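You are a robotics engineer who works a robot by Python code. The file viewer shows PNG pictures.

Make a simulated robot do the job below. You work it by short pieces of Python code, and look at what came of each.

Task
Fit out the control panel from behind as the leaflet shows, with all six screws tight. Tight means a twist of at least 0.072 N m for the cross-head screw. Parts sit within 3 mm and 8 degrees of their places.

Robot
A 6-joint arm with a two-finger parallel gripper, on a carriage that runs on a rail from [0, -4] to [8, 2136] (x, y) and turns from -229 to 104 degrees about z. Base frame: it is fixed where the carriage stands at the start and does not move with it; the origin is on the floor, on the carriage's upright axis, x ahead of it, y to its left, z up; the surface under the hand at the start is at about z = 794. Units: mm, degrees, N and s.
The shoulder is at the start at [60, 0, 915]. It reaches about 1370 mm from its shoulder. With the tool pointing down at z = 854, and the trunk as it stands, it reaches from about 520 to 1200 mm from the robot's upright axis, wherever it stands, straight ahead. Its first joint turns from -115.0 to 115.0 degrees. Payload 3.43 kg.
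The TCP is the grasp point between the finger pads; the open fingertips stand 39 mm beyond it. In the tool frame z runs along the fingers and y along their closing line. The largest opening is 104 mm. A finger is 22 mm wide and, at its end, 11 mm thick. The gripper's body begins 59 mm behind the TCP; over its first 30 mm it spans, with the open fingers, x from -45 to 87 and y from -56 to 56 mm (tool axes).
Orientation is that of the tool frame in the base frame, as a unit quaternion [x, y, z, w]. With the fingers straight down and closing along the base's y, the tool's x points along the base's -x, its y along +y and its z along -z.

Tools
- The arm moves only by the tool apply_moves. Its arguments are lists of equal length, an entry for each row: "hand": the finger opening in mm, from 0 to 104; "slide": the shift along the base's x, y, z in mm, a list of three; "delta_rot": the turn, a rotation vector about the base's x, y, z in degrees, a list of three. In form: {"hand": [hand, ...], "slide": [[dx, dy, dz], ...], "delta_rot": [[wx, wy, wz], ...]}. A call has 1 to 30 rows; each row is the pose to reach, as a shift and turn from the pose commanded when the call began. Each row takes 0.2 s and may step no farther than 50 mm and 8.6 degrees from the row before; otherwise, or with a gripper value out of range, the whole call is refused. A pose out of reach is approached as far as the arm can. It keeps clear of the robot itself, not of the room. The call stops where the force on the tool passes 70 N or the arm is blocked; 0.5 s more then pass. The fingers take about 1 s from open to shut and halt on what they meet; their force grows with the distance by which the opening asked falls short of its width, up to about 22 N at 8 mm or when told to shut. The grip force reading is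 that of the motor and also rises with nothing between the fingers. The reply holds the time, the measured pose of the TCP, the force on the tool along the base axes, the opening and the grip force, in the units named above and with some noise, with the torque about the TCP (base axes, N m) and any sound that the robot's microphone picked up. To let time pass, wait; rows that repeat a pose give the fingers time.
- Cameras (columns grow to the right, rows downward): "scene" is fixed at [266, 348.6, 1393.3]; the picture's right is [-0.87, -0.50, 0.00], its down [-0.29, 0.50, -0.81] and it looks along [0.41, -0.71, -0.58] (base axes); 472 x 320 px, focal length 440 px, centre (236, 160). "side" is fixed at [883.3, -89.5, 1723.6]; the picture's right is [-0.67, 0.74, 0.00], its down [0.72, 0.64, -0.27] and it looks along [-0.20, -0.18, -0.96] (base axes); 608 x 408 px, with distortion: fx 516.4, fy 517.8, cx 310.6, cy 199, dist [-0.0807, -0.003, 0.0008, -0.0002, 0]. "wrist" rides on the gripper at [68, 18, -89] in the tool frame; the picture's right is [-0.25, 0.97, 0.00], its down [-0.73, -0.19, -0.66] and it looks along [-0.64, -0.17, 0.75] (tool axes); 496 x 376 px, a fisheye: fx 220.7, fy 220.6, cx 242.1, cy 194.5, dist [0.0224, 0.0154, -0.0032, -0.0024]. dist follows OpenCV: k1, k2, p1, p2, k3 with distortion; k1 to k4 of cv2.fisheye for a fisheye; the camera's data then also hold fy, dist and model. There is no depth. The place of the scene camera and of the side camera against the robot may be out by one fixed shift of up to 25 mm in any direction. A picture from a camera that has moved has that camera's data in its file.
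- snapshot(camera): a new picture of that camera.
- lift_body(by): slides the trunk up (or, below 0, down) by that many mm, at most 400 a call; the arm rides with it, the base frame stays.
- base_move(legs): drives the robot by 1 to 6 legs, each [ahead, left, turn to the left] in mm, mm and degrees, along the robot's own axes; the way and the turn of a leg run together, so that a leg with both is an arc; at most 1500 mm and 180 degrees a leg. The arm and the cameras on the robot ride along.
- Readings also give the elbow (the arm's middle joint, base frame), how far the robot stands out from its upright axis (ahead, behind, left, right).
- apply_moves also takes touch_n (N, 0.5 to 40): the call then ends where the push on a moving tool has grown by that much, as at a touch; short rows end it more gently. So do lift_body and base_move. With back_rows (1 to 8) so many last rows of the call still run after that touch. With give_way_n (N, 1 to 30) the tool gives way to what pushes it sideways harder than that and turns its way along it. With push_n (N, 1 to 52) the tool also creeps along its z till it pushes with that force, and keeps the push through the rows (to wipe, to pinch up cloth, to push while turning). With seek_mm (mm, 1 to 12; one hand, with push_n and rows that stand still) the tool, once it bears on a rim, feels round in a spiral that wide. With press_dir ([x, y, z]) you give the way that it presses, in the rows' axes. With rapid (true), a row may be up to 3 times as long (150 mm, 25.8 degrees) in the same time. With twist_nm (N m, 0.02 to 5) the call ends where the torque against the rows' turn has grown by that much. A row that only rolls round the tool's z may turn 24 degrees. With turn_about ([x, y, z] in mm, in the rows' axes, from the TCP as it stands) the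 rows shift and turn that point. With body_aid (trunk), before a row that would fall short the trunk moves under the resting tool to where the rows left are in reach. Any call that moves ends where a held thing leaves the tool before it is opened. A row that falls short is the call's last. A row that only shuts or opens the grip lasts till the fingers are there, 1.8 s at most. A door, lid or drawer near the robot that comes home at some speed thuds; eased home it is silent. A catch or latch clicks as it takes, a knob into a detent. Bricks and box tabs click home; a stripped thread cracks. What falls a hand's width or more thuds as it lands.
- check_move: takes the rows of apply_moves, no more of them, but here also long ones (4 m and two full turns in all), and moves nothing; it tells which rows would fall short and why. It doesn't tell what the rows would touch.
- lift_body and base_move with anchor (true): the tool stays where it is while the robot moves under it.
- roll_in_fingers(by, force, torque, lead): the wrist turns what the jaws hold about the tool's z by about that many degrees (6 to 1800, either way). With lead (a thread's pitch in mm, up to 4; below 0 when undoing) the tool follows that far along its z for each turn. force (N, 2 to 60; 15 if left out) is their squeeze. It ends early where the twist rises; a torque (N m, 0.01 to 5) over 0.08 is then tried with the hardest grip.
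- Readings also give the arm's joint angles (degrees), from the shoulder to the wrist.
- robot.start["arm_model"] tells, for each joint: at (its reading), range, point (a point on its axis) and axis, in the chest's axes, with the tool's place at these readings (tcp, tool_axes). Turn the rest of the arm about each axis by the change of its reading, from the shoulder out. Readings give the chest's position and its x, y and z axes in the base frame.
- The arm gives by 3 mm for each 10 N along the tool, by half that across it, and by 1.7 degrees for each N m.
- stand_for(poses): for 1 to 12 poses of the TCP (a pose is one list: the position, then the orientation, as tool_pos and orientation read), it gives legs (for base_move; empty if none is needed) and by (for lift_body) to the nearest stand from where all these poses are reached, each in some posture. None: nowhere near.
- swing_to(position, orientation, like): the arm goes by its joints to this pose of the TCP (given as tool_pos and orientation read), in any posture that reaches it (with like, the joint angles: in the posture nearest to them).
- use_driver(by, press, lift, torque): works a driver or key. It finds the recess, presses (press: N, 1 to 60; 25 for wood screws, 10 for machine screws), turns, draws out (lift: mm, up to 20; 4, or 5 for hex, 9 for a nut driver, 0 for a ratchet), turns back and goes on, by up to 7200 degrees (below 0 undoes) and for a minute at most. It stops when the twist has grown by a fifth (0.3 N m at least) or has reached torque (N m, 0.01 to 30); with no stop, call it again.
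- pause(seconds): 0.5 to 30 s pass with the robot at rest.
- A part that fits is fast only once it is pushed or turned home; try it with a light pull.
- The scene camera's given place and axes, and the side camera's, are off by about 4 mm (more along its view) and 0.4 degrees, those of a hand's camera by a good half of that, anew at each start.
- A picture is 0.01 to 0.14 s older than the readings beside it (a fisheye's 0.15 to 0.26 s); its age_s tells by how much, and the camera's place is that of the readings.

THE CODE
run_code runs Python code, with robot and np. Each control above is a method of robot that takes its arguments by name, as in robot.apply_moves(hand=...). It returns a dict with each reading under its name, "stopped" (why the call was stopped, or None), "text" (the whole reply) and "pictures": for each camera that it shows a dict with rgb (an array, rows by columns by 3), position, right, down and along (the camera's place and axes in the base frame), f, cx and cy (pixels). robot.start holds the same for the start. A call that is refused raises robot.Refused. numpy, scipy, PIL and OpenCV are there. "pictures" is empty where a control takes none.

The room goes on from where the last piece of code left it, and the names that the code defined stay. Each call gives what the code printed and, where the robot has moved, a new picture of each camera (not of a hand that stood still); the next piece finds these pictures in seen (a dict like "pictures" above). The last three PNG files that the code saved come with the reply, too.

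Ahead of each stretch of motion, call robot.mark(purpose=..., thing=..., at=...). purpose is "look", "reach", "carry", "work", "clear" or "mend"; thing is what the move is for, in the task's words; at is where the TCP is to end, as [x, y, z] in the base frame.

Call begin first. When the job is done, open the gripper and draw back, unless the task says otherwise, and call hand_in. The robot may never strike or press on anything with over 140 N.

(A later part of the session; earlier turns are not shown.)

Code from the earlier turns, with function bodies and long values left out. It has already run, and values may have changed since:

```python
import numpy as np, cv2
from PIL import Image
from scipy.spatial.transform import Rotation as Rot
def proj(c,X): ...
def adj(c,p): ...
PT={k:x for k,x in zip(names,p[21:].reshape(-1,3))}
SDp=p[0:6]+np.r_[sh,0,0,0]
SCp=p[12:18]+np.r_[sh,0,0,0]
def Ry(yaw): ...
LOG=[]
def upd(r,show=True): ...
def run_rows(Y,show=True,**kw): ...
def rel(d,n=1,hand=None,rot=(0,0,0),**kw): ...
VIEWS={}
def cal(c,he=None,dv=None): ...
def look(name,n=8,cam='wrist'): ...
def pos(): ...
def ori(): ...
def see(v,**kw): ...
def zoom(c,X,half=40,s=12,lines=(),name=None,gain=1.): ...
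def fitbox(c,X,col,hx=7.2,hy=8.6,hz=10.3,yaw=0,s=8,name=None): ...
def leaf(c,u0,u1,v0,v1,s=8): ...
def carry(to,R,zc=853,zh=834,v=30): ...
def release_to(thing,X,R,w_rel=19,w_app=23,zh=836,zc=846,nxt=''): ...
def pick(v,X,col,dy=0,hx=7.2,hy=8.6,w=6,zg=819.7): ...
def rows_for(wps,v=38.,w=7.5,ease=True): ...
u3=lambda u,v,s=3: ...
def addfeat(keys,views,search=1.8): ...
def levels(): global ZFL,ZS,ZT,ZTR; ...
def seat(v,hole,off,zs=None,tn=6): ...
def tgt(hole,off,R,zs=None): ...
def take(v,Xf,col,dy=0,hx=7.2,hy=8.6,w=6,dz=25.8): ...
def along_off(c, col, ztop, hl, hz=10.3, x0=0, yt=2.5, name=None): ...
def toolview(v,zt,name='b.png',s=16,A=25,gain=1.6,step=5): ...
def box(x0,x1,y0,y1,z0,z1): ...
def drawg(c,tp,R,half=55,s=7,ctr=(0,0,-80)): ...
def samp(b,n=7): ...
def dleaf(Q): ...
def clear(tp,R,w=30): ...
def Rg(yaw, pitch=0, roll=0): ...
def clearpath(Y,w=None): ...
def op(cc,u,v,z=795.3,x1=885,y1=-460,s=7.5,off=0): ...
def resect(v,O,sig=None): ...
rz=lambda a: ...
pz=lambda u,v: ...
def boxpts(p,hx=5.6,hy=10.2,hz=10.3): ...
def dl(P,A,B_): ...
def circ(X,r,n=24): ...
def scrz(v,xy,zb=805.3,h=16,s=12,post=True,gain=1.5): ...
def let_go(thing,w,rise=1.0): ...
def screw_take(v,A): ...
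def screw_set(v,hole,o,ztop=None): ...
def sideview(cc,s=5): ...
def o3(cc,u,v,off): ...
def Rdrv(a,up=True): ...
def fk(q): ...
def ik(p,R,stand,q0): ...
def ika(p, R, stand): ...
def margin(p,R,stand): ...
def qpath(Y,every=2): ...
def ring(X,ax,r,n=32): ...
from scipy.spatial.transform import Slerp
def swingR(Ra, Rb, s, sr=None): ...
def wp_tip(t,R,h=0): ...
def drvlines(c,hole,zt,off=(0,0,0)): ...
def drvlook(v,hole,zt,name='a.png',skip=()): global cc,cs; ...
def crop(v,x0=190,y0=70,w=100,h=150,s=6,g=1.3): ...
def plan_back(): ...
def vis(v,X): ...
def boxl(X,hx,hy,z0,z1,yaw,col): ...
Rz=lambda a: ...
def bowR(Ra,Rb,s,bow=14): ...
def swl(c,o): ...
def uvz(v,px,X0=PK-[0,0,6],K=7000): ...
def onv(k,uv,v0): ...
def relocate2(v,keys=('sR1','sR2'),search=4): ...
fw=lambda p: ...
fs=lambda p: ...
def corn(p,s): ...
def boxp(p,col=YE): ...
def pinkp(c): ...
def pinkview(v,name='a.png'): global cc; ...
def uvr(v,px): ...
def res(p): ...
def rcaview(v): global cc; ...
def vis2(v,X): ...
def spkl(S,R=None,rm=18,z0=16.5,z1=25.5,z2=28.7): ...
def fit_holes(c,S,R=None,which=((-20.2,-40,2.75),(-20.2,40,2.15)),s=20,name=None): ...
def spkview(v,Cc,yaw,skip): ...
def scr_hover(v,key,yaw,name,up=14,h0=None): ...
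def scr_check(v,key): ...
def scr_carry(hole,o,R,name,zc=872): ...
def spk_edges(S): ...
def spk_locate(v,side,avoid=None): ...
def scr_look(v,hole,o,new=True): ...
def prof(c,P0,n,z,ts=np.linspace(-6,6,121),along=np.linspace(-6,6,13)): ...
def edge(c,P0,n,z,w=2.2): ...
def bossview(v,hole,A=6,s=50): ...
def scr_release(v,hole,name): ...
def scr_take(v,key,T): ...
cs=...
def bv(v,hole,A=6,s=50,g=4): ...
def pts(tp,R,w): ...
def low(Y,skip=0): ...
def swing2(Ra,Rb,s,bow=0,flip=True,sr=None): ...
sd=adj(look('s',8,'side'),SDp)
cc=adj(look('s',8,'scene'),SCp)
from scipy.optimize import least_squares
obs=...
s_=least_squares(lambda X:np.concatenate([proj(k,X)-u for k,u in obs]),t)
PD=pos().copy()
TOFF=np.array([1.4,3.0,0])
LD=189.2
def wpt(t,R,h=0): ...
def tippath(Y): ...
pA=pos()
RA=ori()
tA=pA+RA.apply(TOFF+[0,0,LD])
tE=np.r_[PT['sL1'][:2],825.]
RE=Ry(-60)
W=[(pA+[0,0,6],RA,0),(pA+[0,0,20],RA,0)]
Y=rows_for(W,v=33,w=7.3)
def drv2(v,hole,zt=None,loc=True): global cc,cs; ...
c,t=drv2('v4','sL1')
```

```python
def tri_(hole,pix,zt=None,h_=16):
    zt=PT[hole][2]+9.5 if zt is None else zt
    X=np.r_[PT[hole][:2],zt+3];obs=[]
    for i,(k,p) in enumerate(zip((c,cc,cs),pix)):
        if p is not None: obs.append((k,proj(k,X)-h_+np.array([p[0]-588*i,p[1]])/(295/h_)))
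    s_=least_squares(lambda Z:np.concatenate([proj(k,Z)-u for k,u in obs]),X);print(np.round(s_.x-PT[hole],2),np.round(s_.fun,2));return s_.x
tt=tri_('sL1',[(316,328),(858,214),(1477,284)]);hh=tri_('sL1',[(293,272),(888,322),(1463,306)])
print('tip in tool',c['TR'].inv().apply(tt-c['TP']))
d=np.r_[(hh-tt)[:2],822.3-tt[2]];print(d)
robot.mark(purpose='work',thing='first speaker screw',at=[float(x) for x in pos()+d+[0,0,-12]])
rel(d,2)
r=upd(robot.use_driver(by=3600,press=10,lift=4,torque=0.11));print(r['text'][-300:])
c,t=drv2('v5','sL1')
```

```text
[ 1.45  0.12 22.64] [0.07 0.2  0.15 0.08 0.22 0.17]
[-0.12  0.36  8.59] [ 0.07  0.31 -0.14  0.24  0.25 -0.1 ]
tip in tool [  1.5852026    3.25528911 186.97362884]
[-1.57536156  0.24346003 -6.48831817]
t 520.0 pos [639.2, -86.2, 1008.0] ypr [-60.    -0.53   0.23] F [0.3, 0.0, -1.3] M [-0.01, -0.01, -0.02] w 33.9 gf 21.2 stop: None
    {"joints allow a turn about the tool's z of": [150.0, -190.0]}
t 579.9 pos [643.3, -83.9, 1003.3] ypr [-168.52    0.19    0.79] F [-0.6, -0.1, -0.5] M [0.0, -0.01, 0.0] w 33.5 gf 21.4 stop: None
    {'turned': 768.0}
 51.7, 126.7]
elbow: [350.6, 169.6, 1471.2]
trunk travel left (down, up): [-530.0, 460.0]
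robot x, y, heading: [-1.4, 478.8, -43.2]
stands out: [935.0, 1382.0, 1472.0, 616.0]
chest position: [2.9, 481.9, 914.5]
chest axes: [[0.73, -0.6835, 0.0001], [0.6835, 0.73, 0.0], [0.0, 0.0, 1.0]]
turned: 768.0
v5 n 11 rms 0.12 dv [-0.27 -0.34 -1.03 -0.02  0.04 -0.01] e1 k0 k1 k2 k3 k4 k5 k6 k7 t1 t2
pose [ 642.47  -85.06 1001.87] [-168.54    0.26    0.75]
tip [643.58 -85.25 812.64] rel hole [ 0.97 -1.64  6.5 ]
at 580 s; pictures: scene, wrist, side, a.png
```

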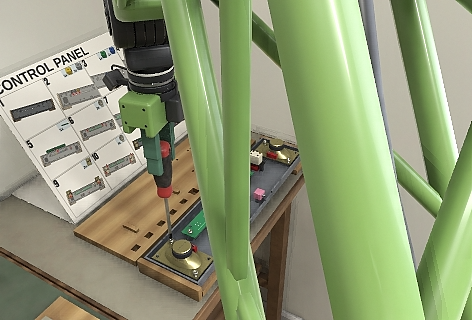

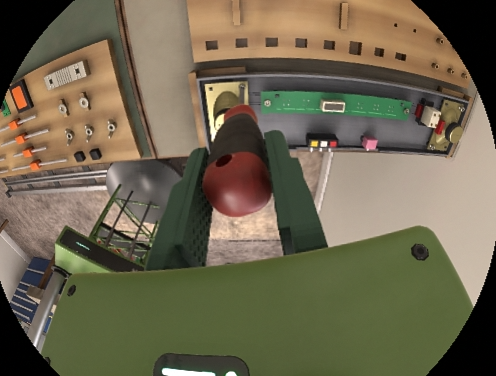

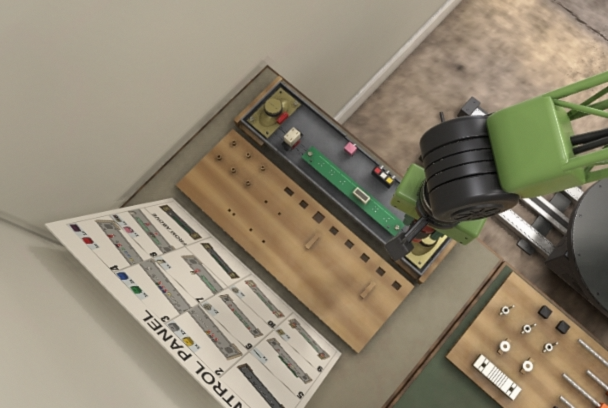

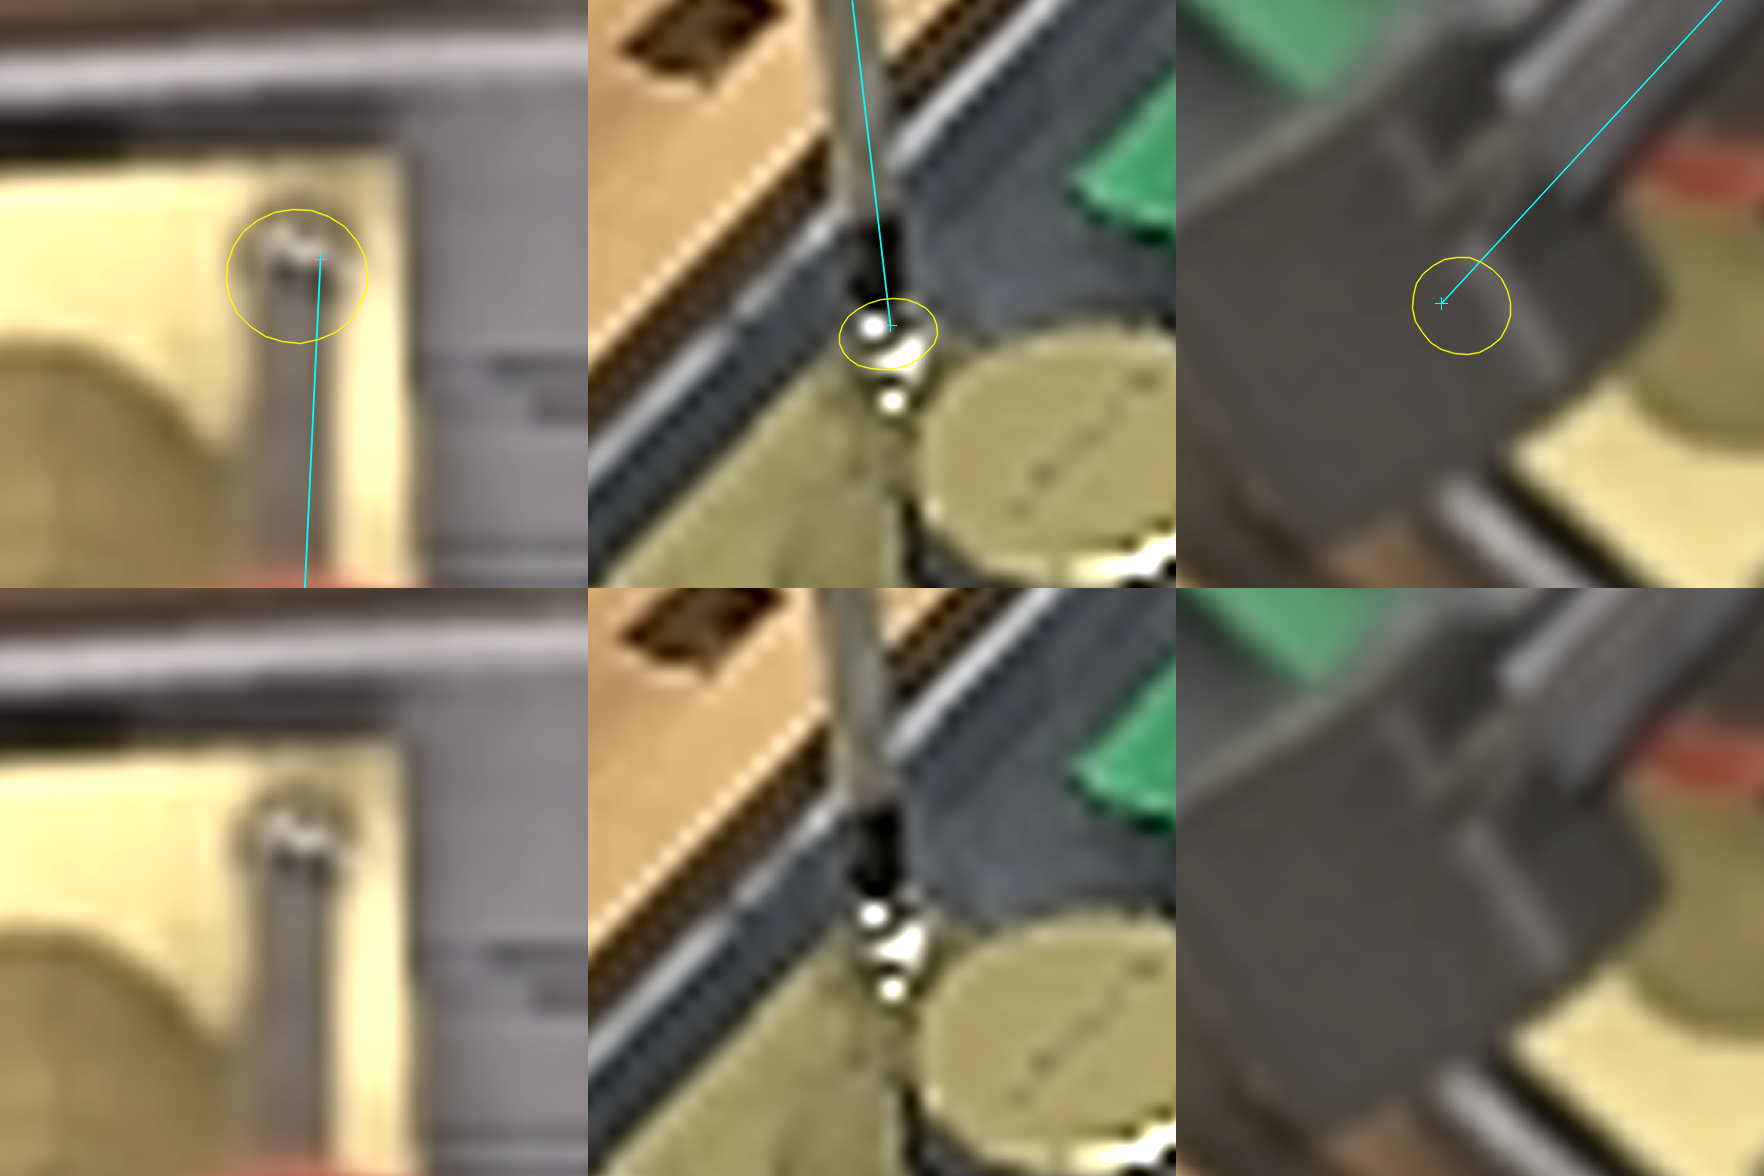

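```python
r=upd(robot.use_driver(by=3600,press=10,lift=4,torque=0.11))
c,t=drv2('v6','sL1',zt=PT['sL1'][2]+5.8)
```

```text
t 619.5 pos [642.2, -83.9, 998.5] ypr [-120.57    0.45   -0.13] F [0.3, -0.6, 0.6] M [0.0, -0.01, -0.07] w 33.5 gf 21.6 stop: the twist has grown
    {'turned': 692.0}
code17:34: RuntimeWarning: Mean of empty slice.
  if verbose: print(v,'n',len(O),'rms %.2f'%np.sqrt((e[e<0.8]**2).mean()),'dv',np.round(np.r_[DV[v][:3],np.degrees(DV[v][3:])],2),' '.join(O))
numpy/_core/_methods.py:144: RuntimeWarning: invalid value encountered in scalar divide
  ret = ret.dtype.type(ret / rcount)
v6 n 0 rms nan dv [ 0.35 -1.39  0.12 -0.09 -0.05  0.  ] 
tip [643.9  -86.64 808.73] rel hole [ 1.28 -3.02  2.59]
at 620 s; pictures: scene, wrist, side, a.png
```

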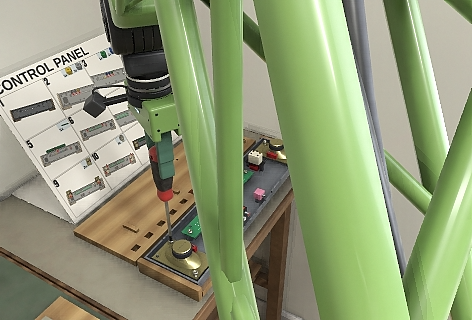

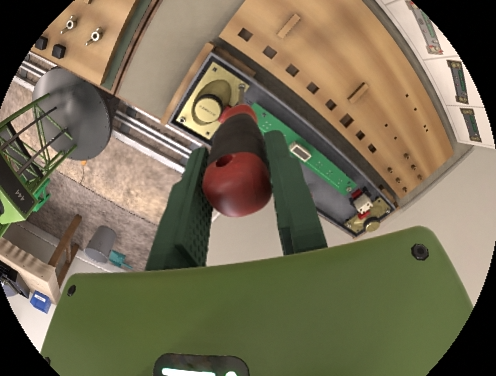

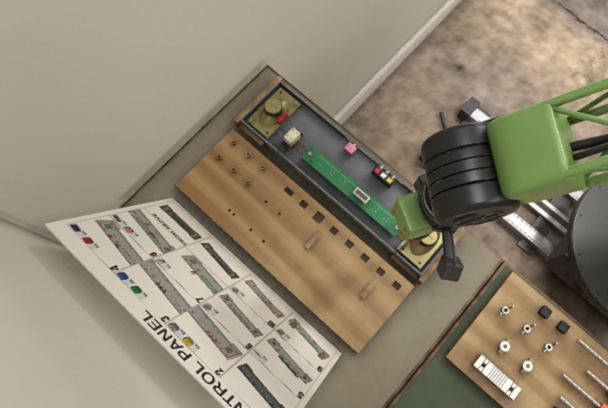

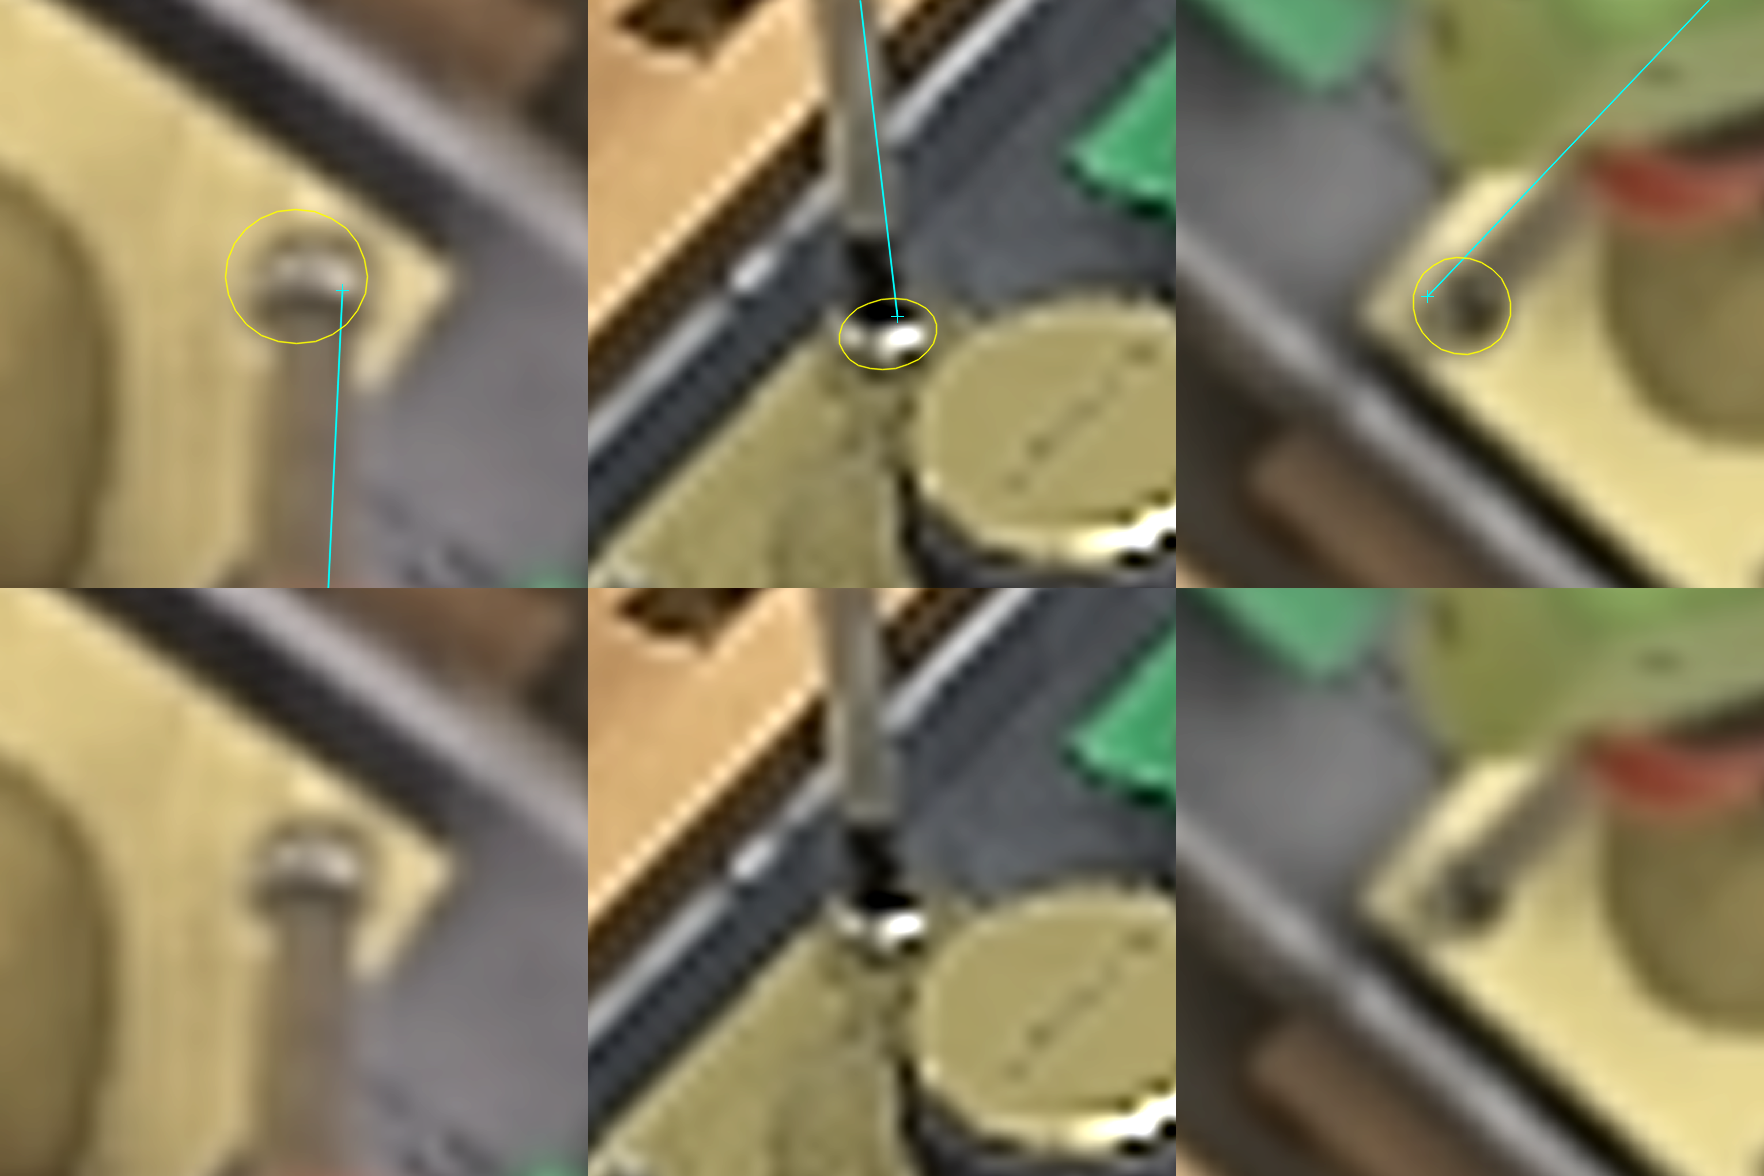

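```python
TOFF=np.array([1.5,0.8,0]);LD=188.3
def hop(hole,yaw,name,zc=852,ze=825.5,R=None):
    pA=pos();RA=ori();tA=pA+RA.apply(TOFF+[0,0,LD]);tE=np.r_[PT[hole][:2],ze];RE=Ry(yaw) if R is None else R
    sl=Slerp([0,1],Rot.concatenate([RA,RE]));u=(tE-tA)*[1,1,0];Ld=np.linalg.norm(u);u/=Ld
    W=[wpt(tA+[0,0,12],RA),wpt(np.r_[(tA+u*8)[:2],zc-8],sl(.1)),wpt(np.r_[(tA+tE)[:2]/2,zc+3],sl(.5)),wpt(np.r_[(tE-u*8)[:2],zc-7],sl(.92)),wpt(tE+[0,0,6],RE),wpt(tE,RE)]
    Y=rows_for(W,v=26,w=7.5);qpath(Y);clearpath(Y);tippath(Y)
    robot.mark(purpose='carry',thing=name,at=[float(x) for x in W[-1][0]]);return Y
Y=hop('sL2',-120,'screwdriver to the second speaker screw');run_rows(Y)
c,t=drv2('v7','sL2')
```

```text
min margin [ 24.3  43.7  39.2 163.4  61.5  92.2] max step [0.6 2.  3.5 0.2 2.4 0.8] end [ -0.  26. 108.  -0.  46.  77.]
min wall 384.5 leaf 266.8 bodyz 1069
[[642 634 614 591 571 563 563 563 563 563]
 [-84 -80 -70 -58 -48 -44 -43 -43 -43 -43]
 [822 844 853 854 846 834 828 826 826 826]]
t 621.6 pos [562.8, -45.2, 1013.8] ypr [-120.1     0.07    0.36] F [0.1, 0.6, -0.7] M [0.01, 0.02, 0.0] w 33.5 gf 21.1 stop: None
    {"joints allow a turn about the tool's z of": [90.0, -250.0]}
v7 n 12 rms 0.12 dv [ 0.35 -0.46 -0.07 -0.03 -0.01  0.01] k0 k1 k2 k3 k4 k5 k6 k7 t1 t2 t3 t4
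pose [ 563.12  -45.26 1014.23] [-120.12    0.09    0.35]
tip [564.28 -43.21 825.94] rel hole [ 1.48  0.23 19.75]
at 622 s; pictures: scene, wrist, side, a.png
```

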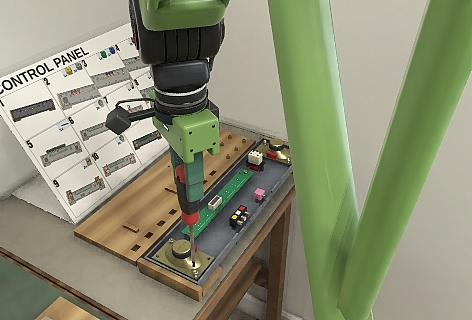

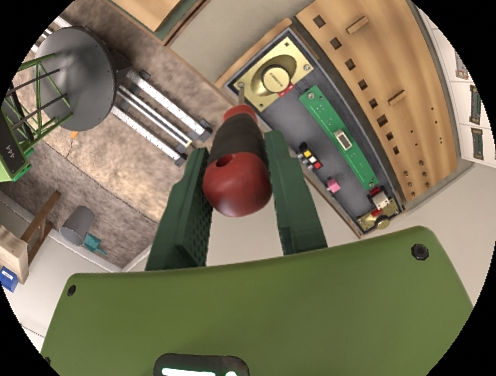

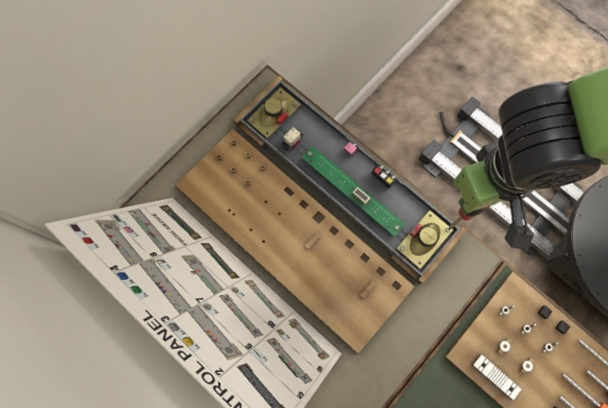

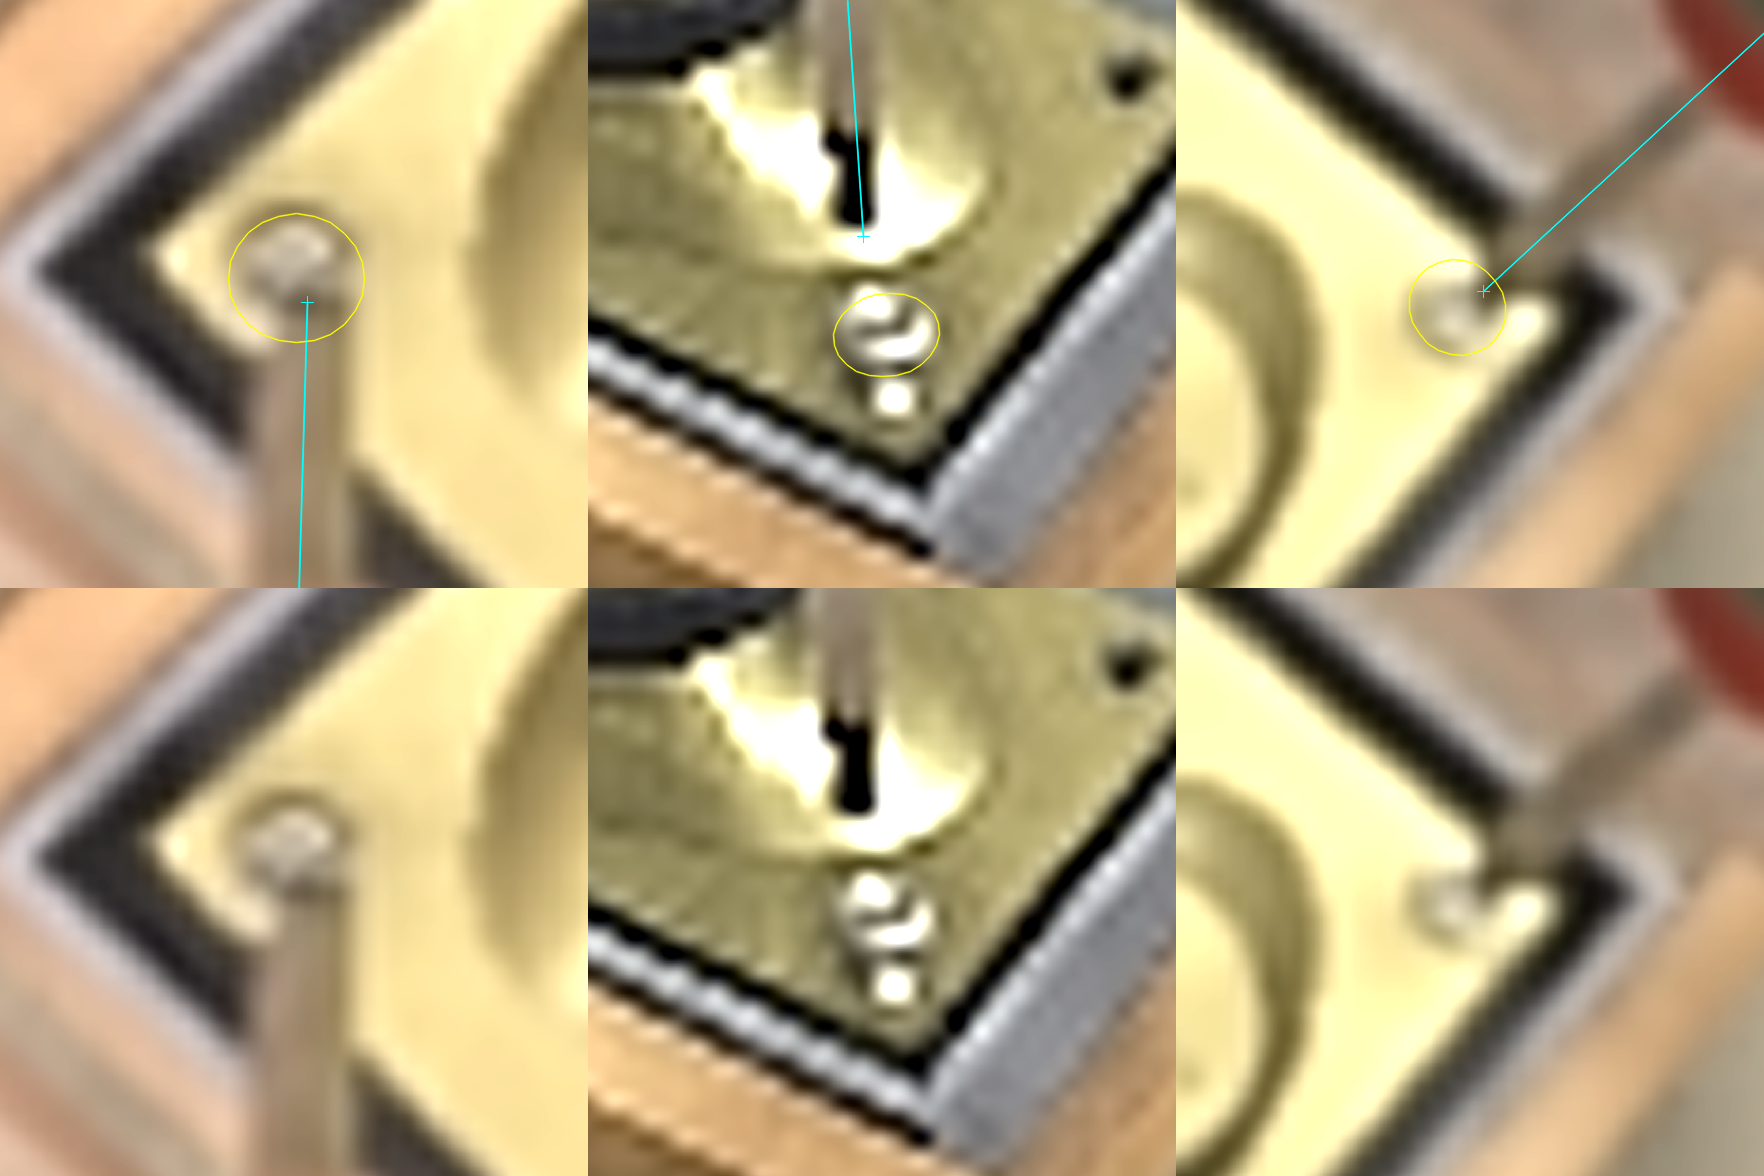

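```python
tt=tri_('sL2',[(308,298),(857,228),(1488,290)]);hh=tri_('sL2',[(292,262),(885,326),(1457,318)])
print('tip in tool',c['TR'].inv().apply(tt-c['TP']))
d=np.r_[(hh-tt)[:2],822.0-tt[2]];print(d)
robot.mark(purpose='work',thing='second speaker screw',at=[float(x) for x in pos()+d+[0,0,-12]])
rel(d,2)
r=upd(robot.use_driver(by=3600,press=10,lift=4,torque=0.11))
c,t=drv2('v8','sL2')
```

```text
[ 1.82  0.54 21.  ] [-0.07  0.09  0.02 -0.03 -0.06  0.16]
[0.64 0.63 7.89] [ 0.22  0.32 -0.49  0.29  0.16 -0.19]
tip in tool [  1.94747881   0.92680199 187.04937804]
[-1.17394169  0.08914516 -5.18841381]
t 622.5 pos [561.2, -45.3, 1008.1] ypr [-120.1     0.07    0.36] F [0.6, 0.0, -1.3] M [-0.02, 0.02, 0.0] w 33.5 gf 21.4 stop: None
    {"joints allow a turn about the tool's z of": [90.0, -250.0]}
t 684.3 pos [563.9, -43.3, 1004.8] ypr [-167.71    0.61    0.28] F [0.5, 0.0, -1.2] M [0.05, 0.0, -0.01] w 33.5 gf 20.9 stop: None
    {'turned': 748.0}
too few []
tip [562.12 -42.79 816.17] rel hole [-0.68  0.65  9.98]
at 684 s; pictures: scene, wrist, side, a.png
```

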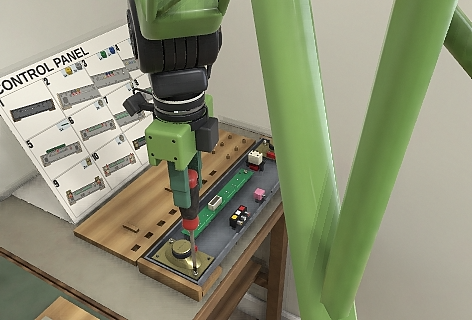

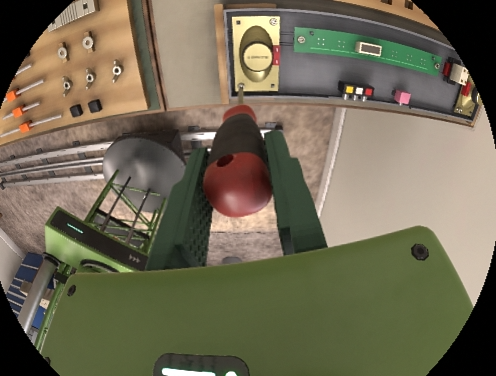

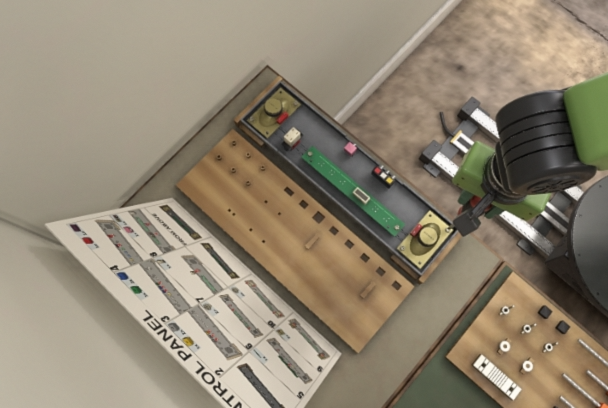

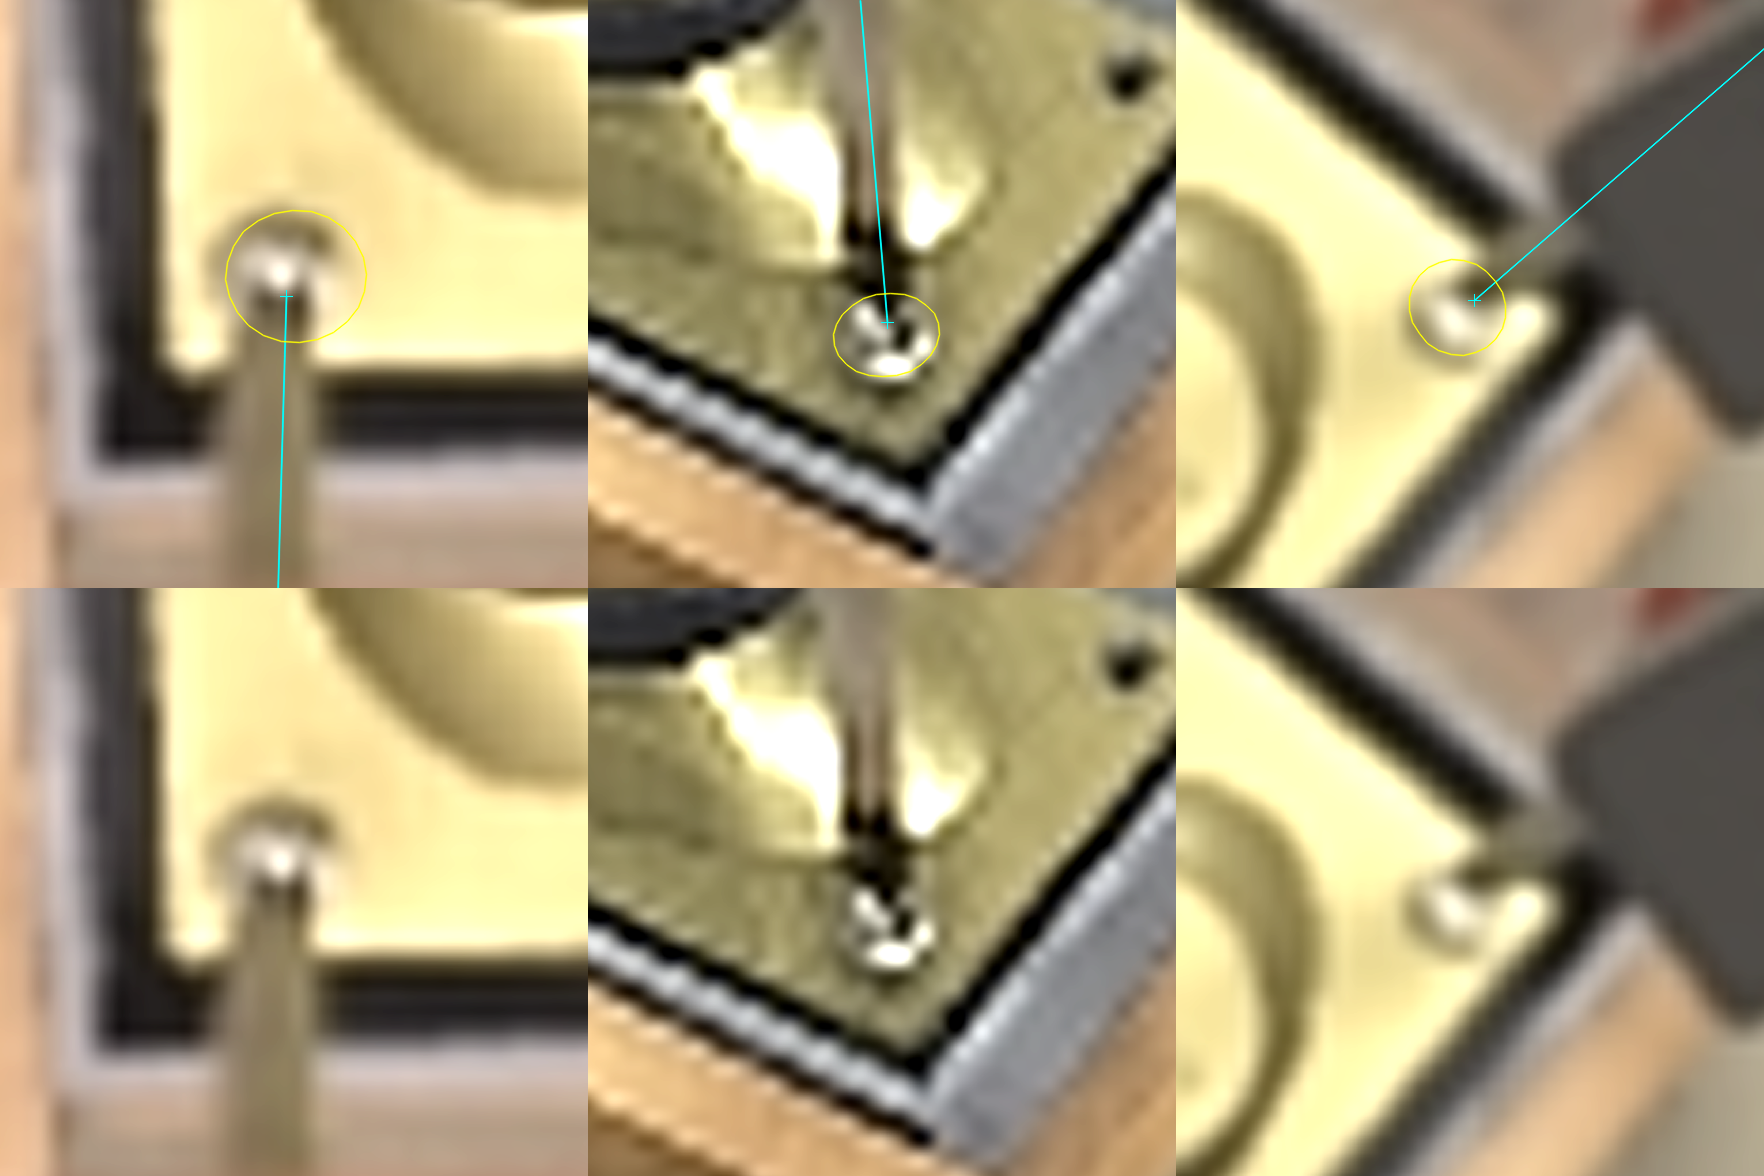

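```python
r=upd(robot.use_driver(by=3600,press=10,lift=4,torque=0.11))
c,t=drv2('v9','sL2',zt=PT['sL2'][2]+5.8,loc=False)
```

```text
t 720.2 pos [563.6, -42.4, 996.6] ypr [-32.16  -0.14  -0.76] F [1.7, 0.2, 1.0] M [0.01, 0.03, 0.01] w 33.3 gf 20.3 stop: the twist has grown
    {'turned': 601.0}
tip [562.85 -43.53 808.56] rel hole [ 0.05 -0.09  2.38]
at 720 s; pictures: scene, wrist, side, a.png
```

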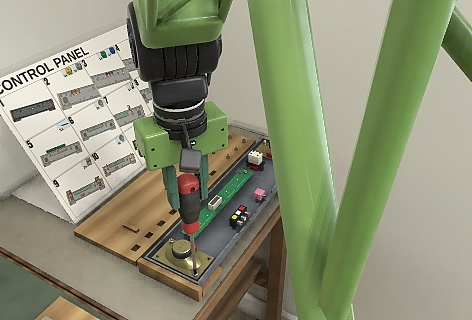

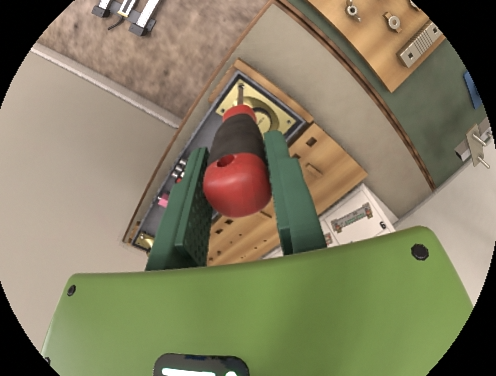

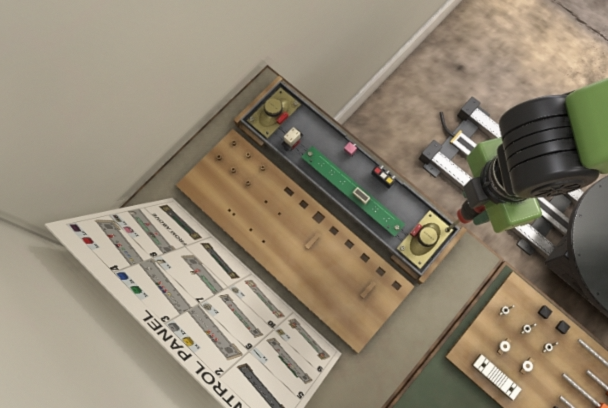

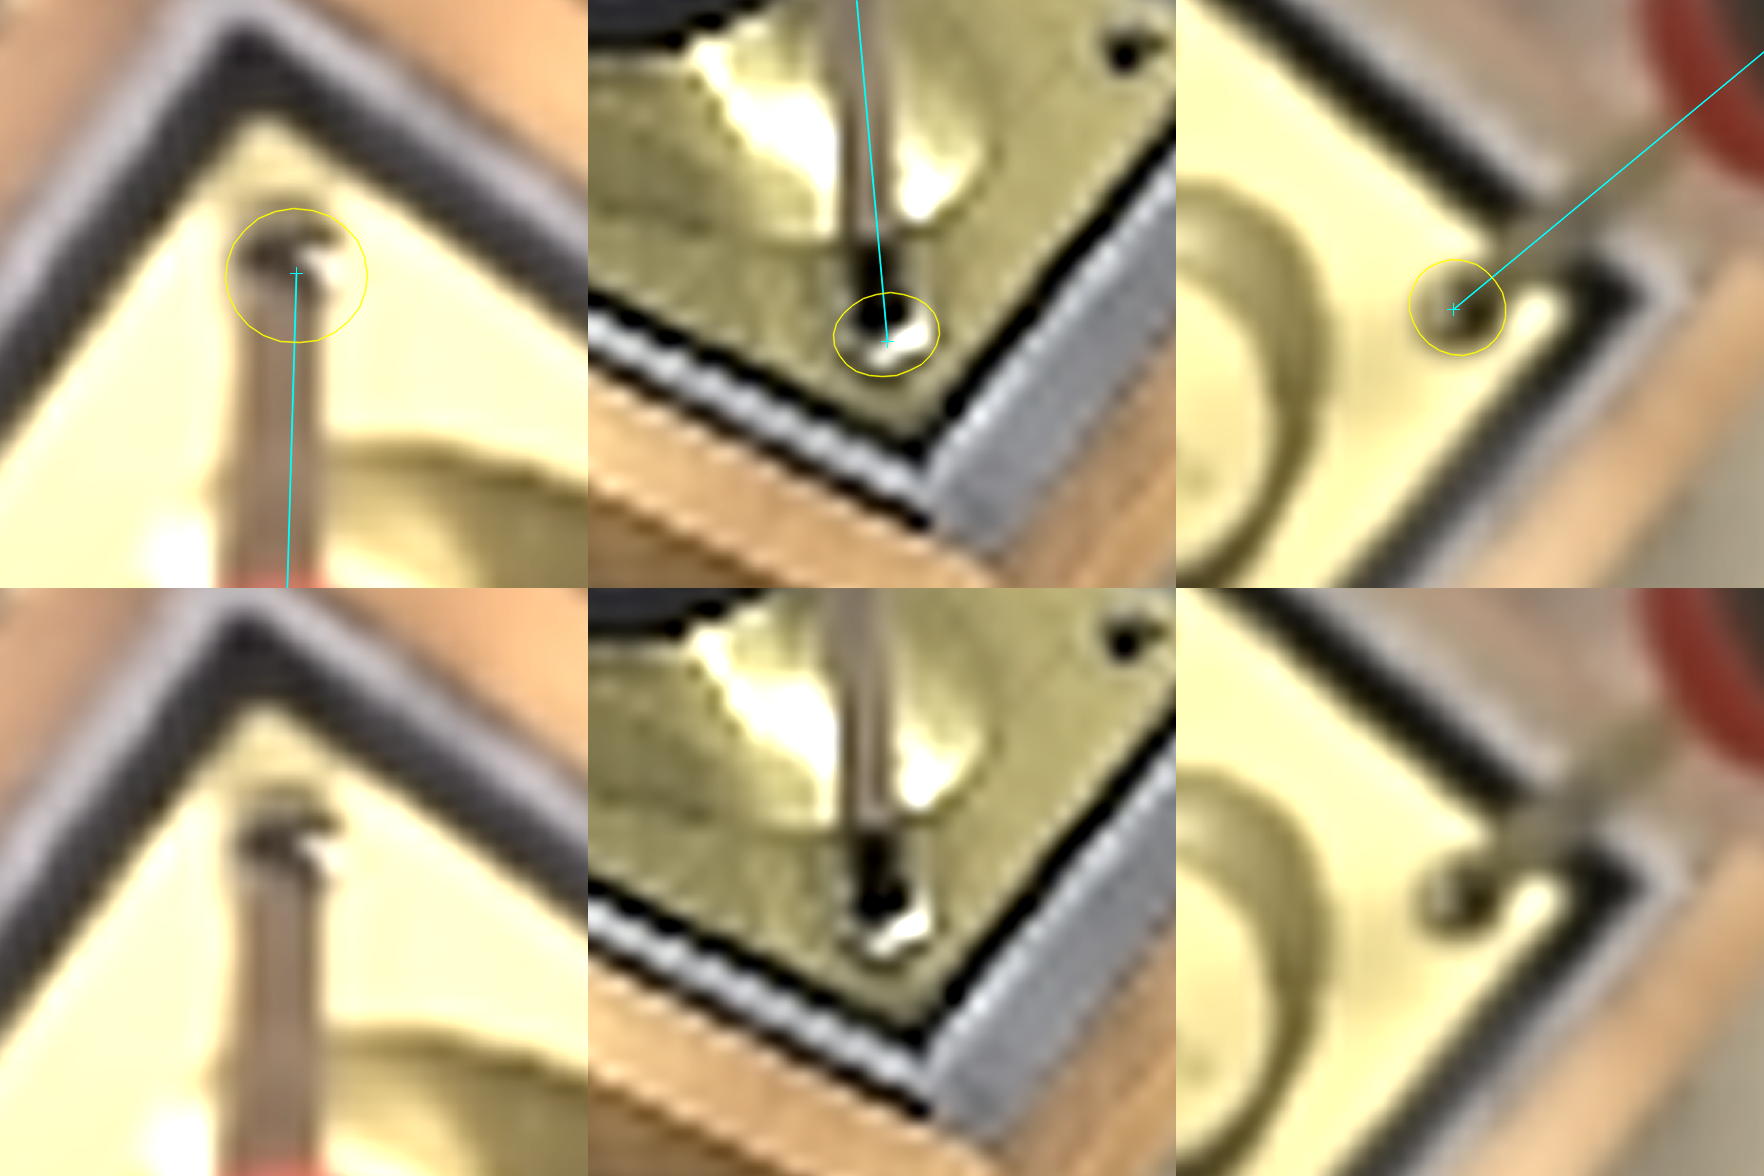

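```python
TOFF=np.array([1.9,0.3,0]);LD=187.3
Y=hop('sR2',-70,'screwdriver to the third speaker screw',zc=853);run_rows(Y)
c,t=drv2('v10','sR2')
```

```text
min margin [ 10.7  43.5  38.7 163.3  43.2 160.7] max step [1.5 2.  4.1 0.1 3.  3.3] end [16. 49. 60.  0. 71. 11.]
min wall 53.5 leaf 338.4 bodyz 1068
[[ 562  562  562  562  562  562  562  562  562  562  562  562  562  562
   562  561  561  561  561  561  561]
 [ -44  -52  -67  -88 -114 -143 -172 -201 -228 -254 -282 -311 -338 -364
  -386 -404 -412 -413 -413 -413 -413]
 [ 822  845  848  851  853  854  855  856  856  856  855  855  853  852
   849  846  834  828  826  826  826]]
t 725.0 pos [562.3, -413.3, 1012.5] ypr [-70.21   0.25   0.04] F [0.0, 0.5, -1.1] M [0.0, -0.01, 0.03] w 33.3 gf 20.4 stop: None
    {"joints allow a turn about the tool's z of": [160.0, -180.0]}
v10 n 7 rms 0.14 dv [ 0.29 -0.32  0.57 -0.04 -0.15  0.03] e1 e2 k7 t1 t2 t3 t4
pose [ 562.56 -414.53 1012.57] [-70.26   0.05  -0.05]
tip [ 562.04 -412.81  825.27] rel hole [ 0.59 -0.2  18.69]
at 725 s; pictures: scene, wrist, side, a.png
```

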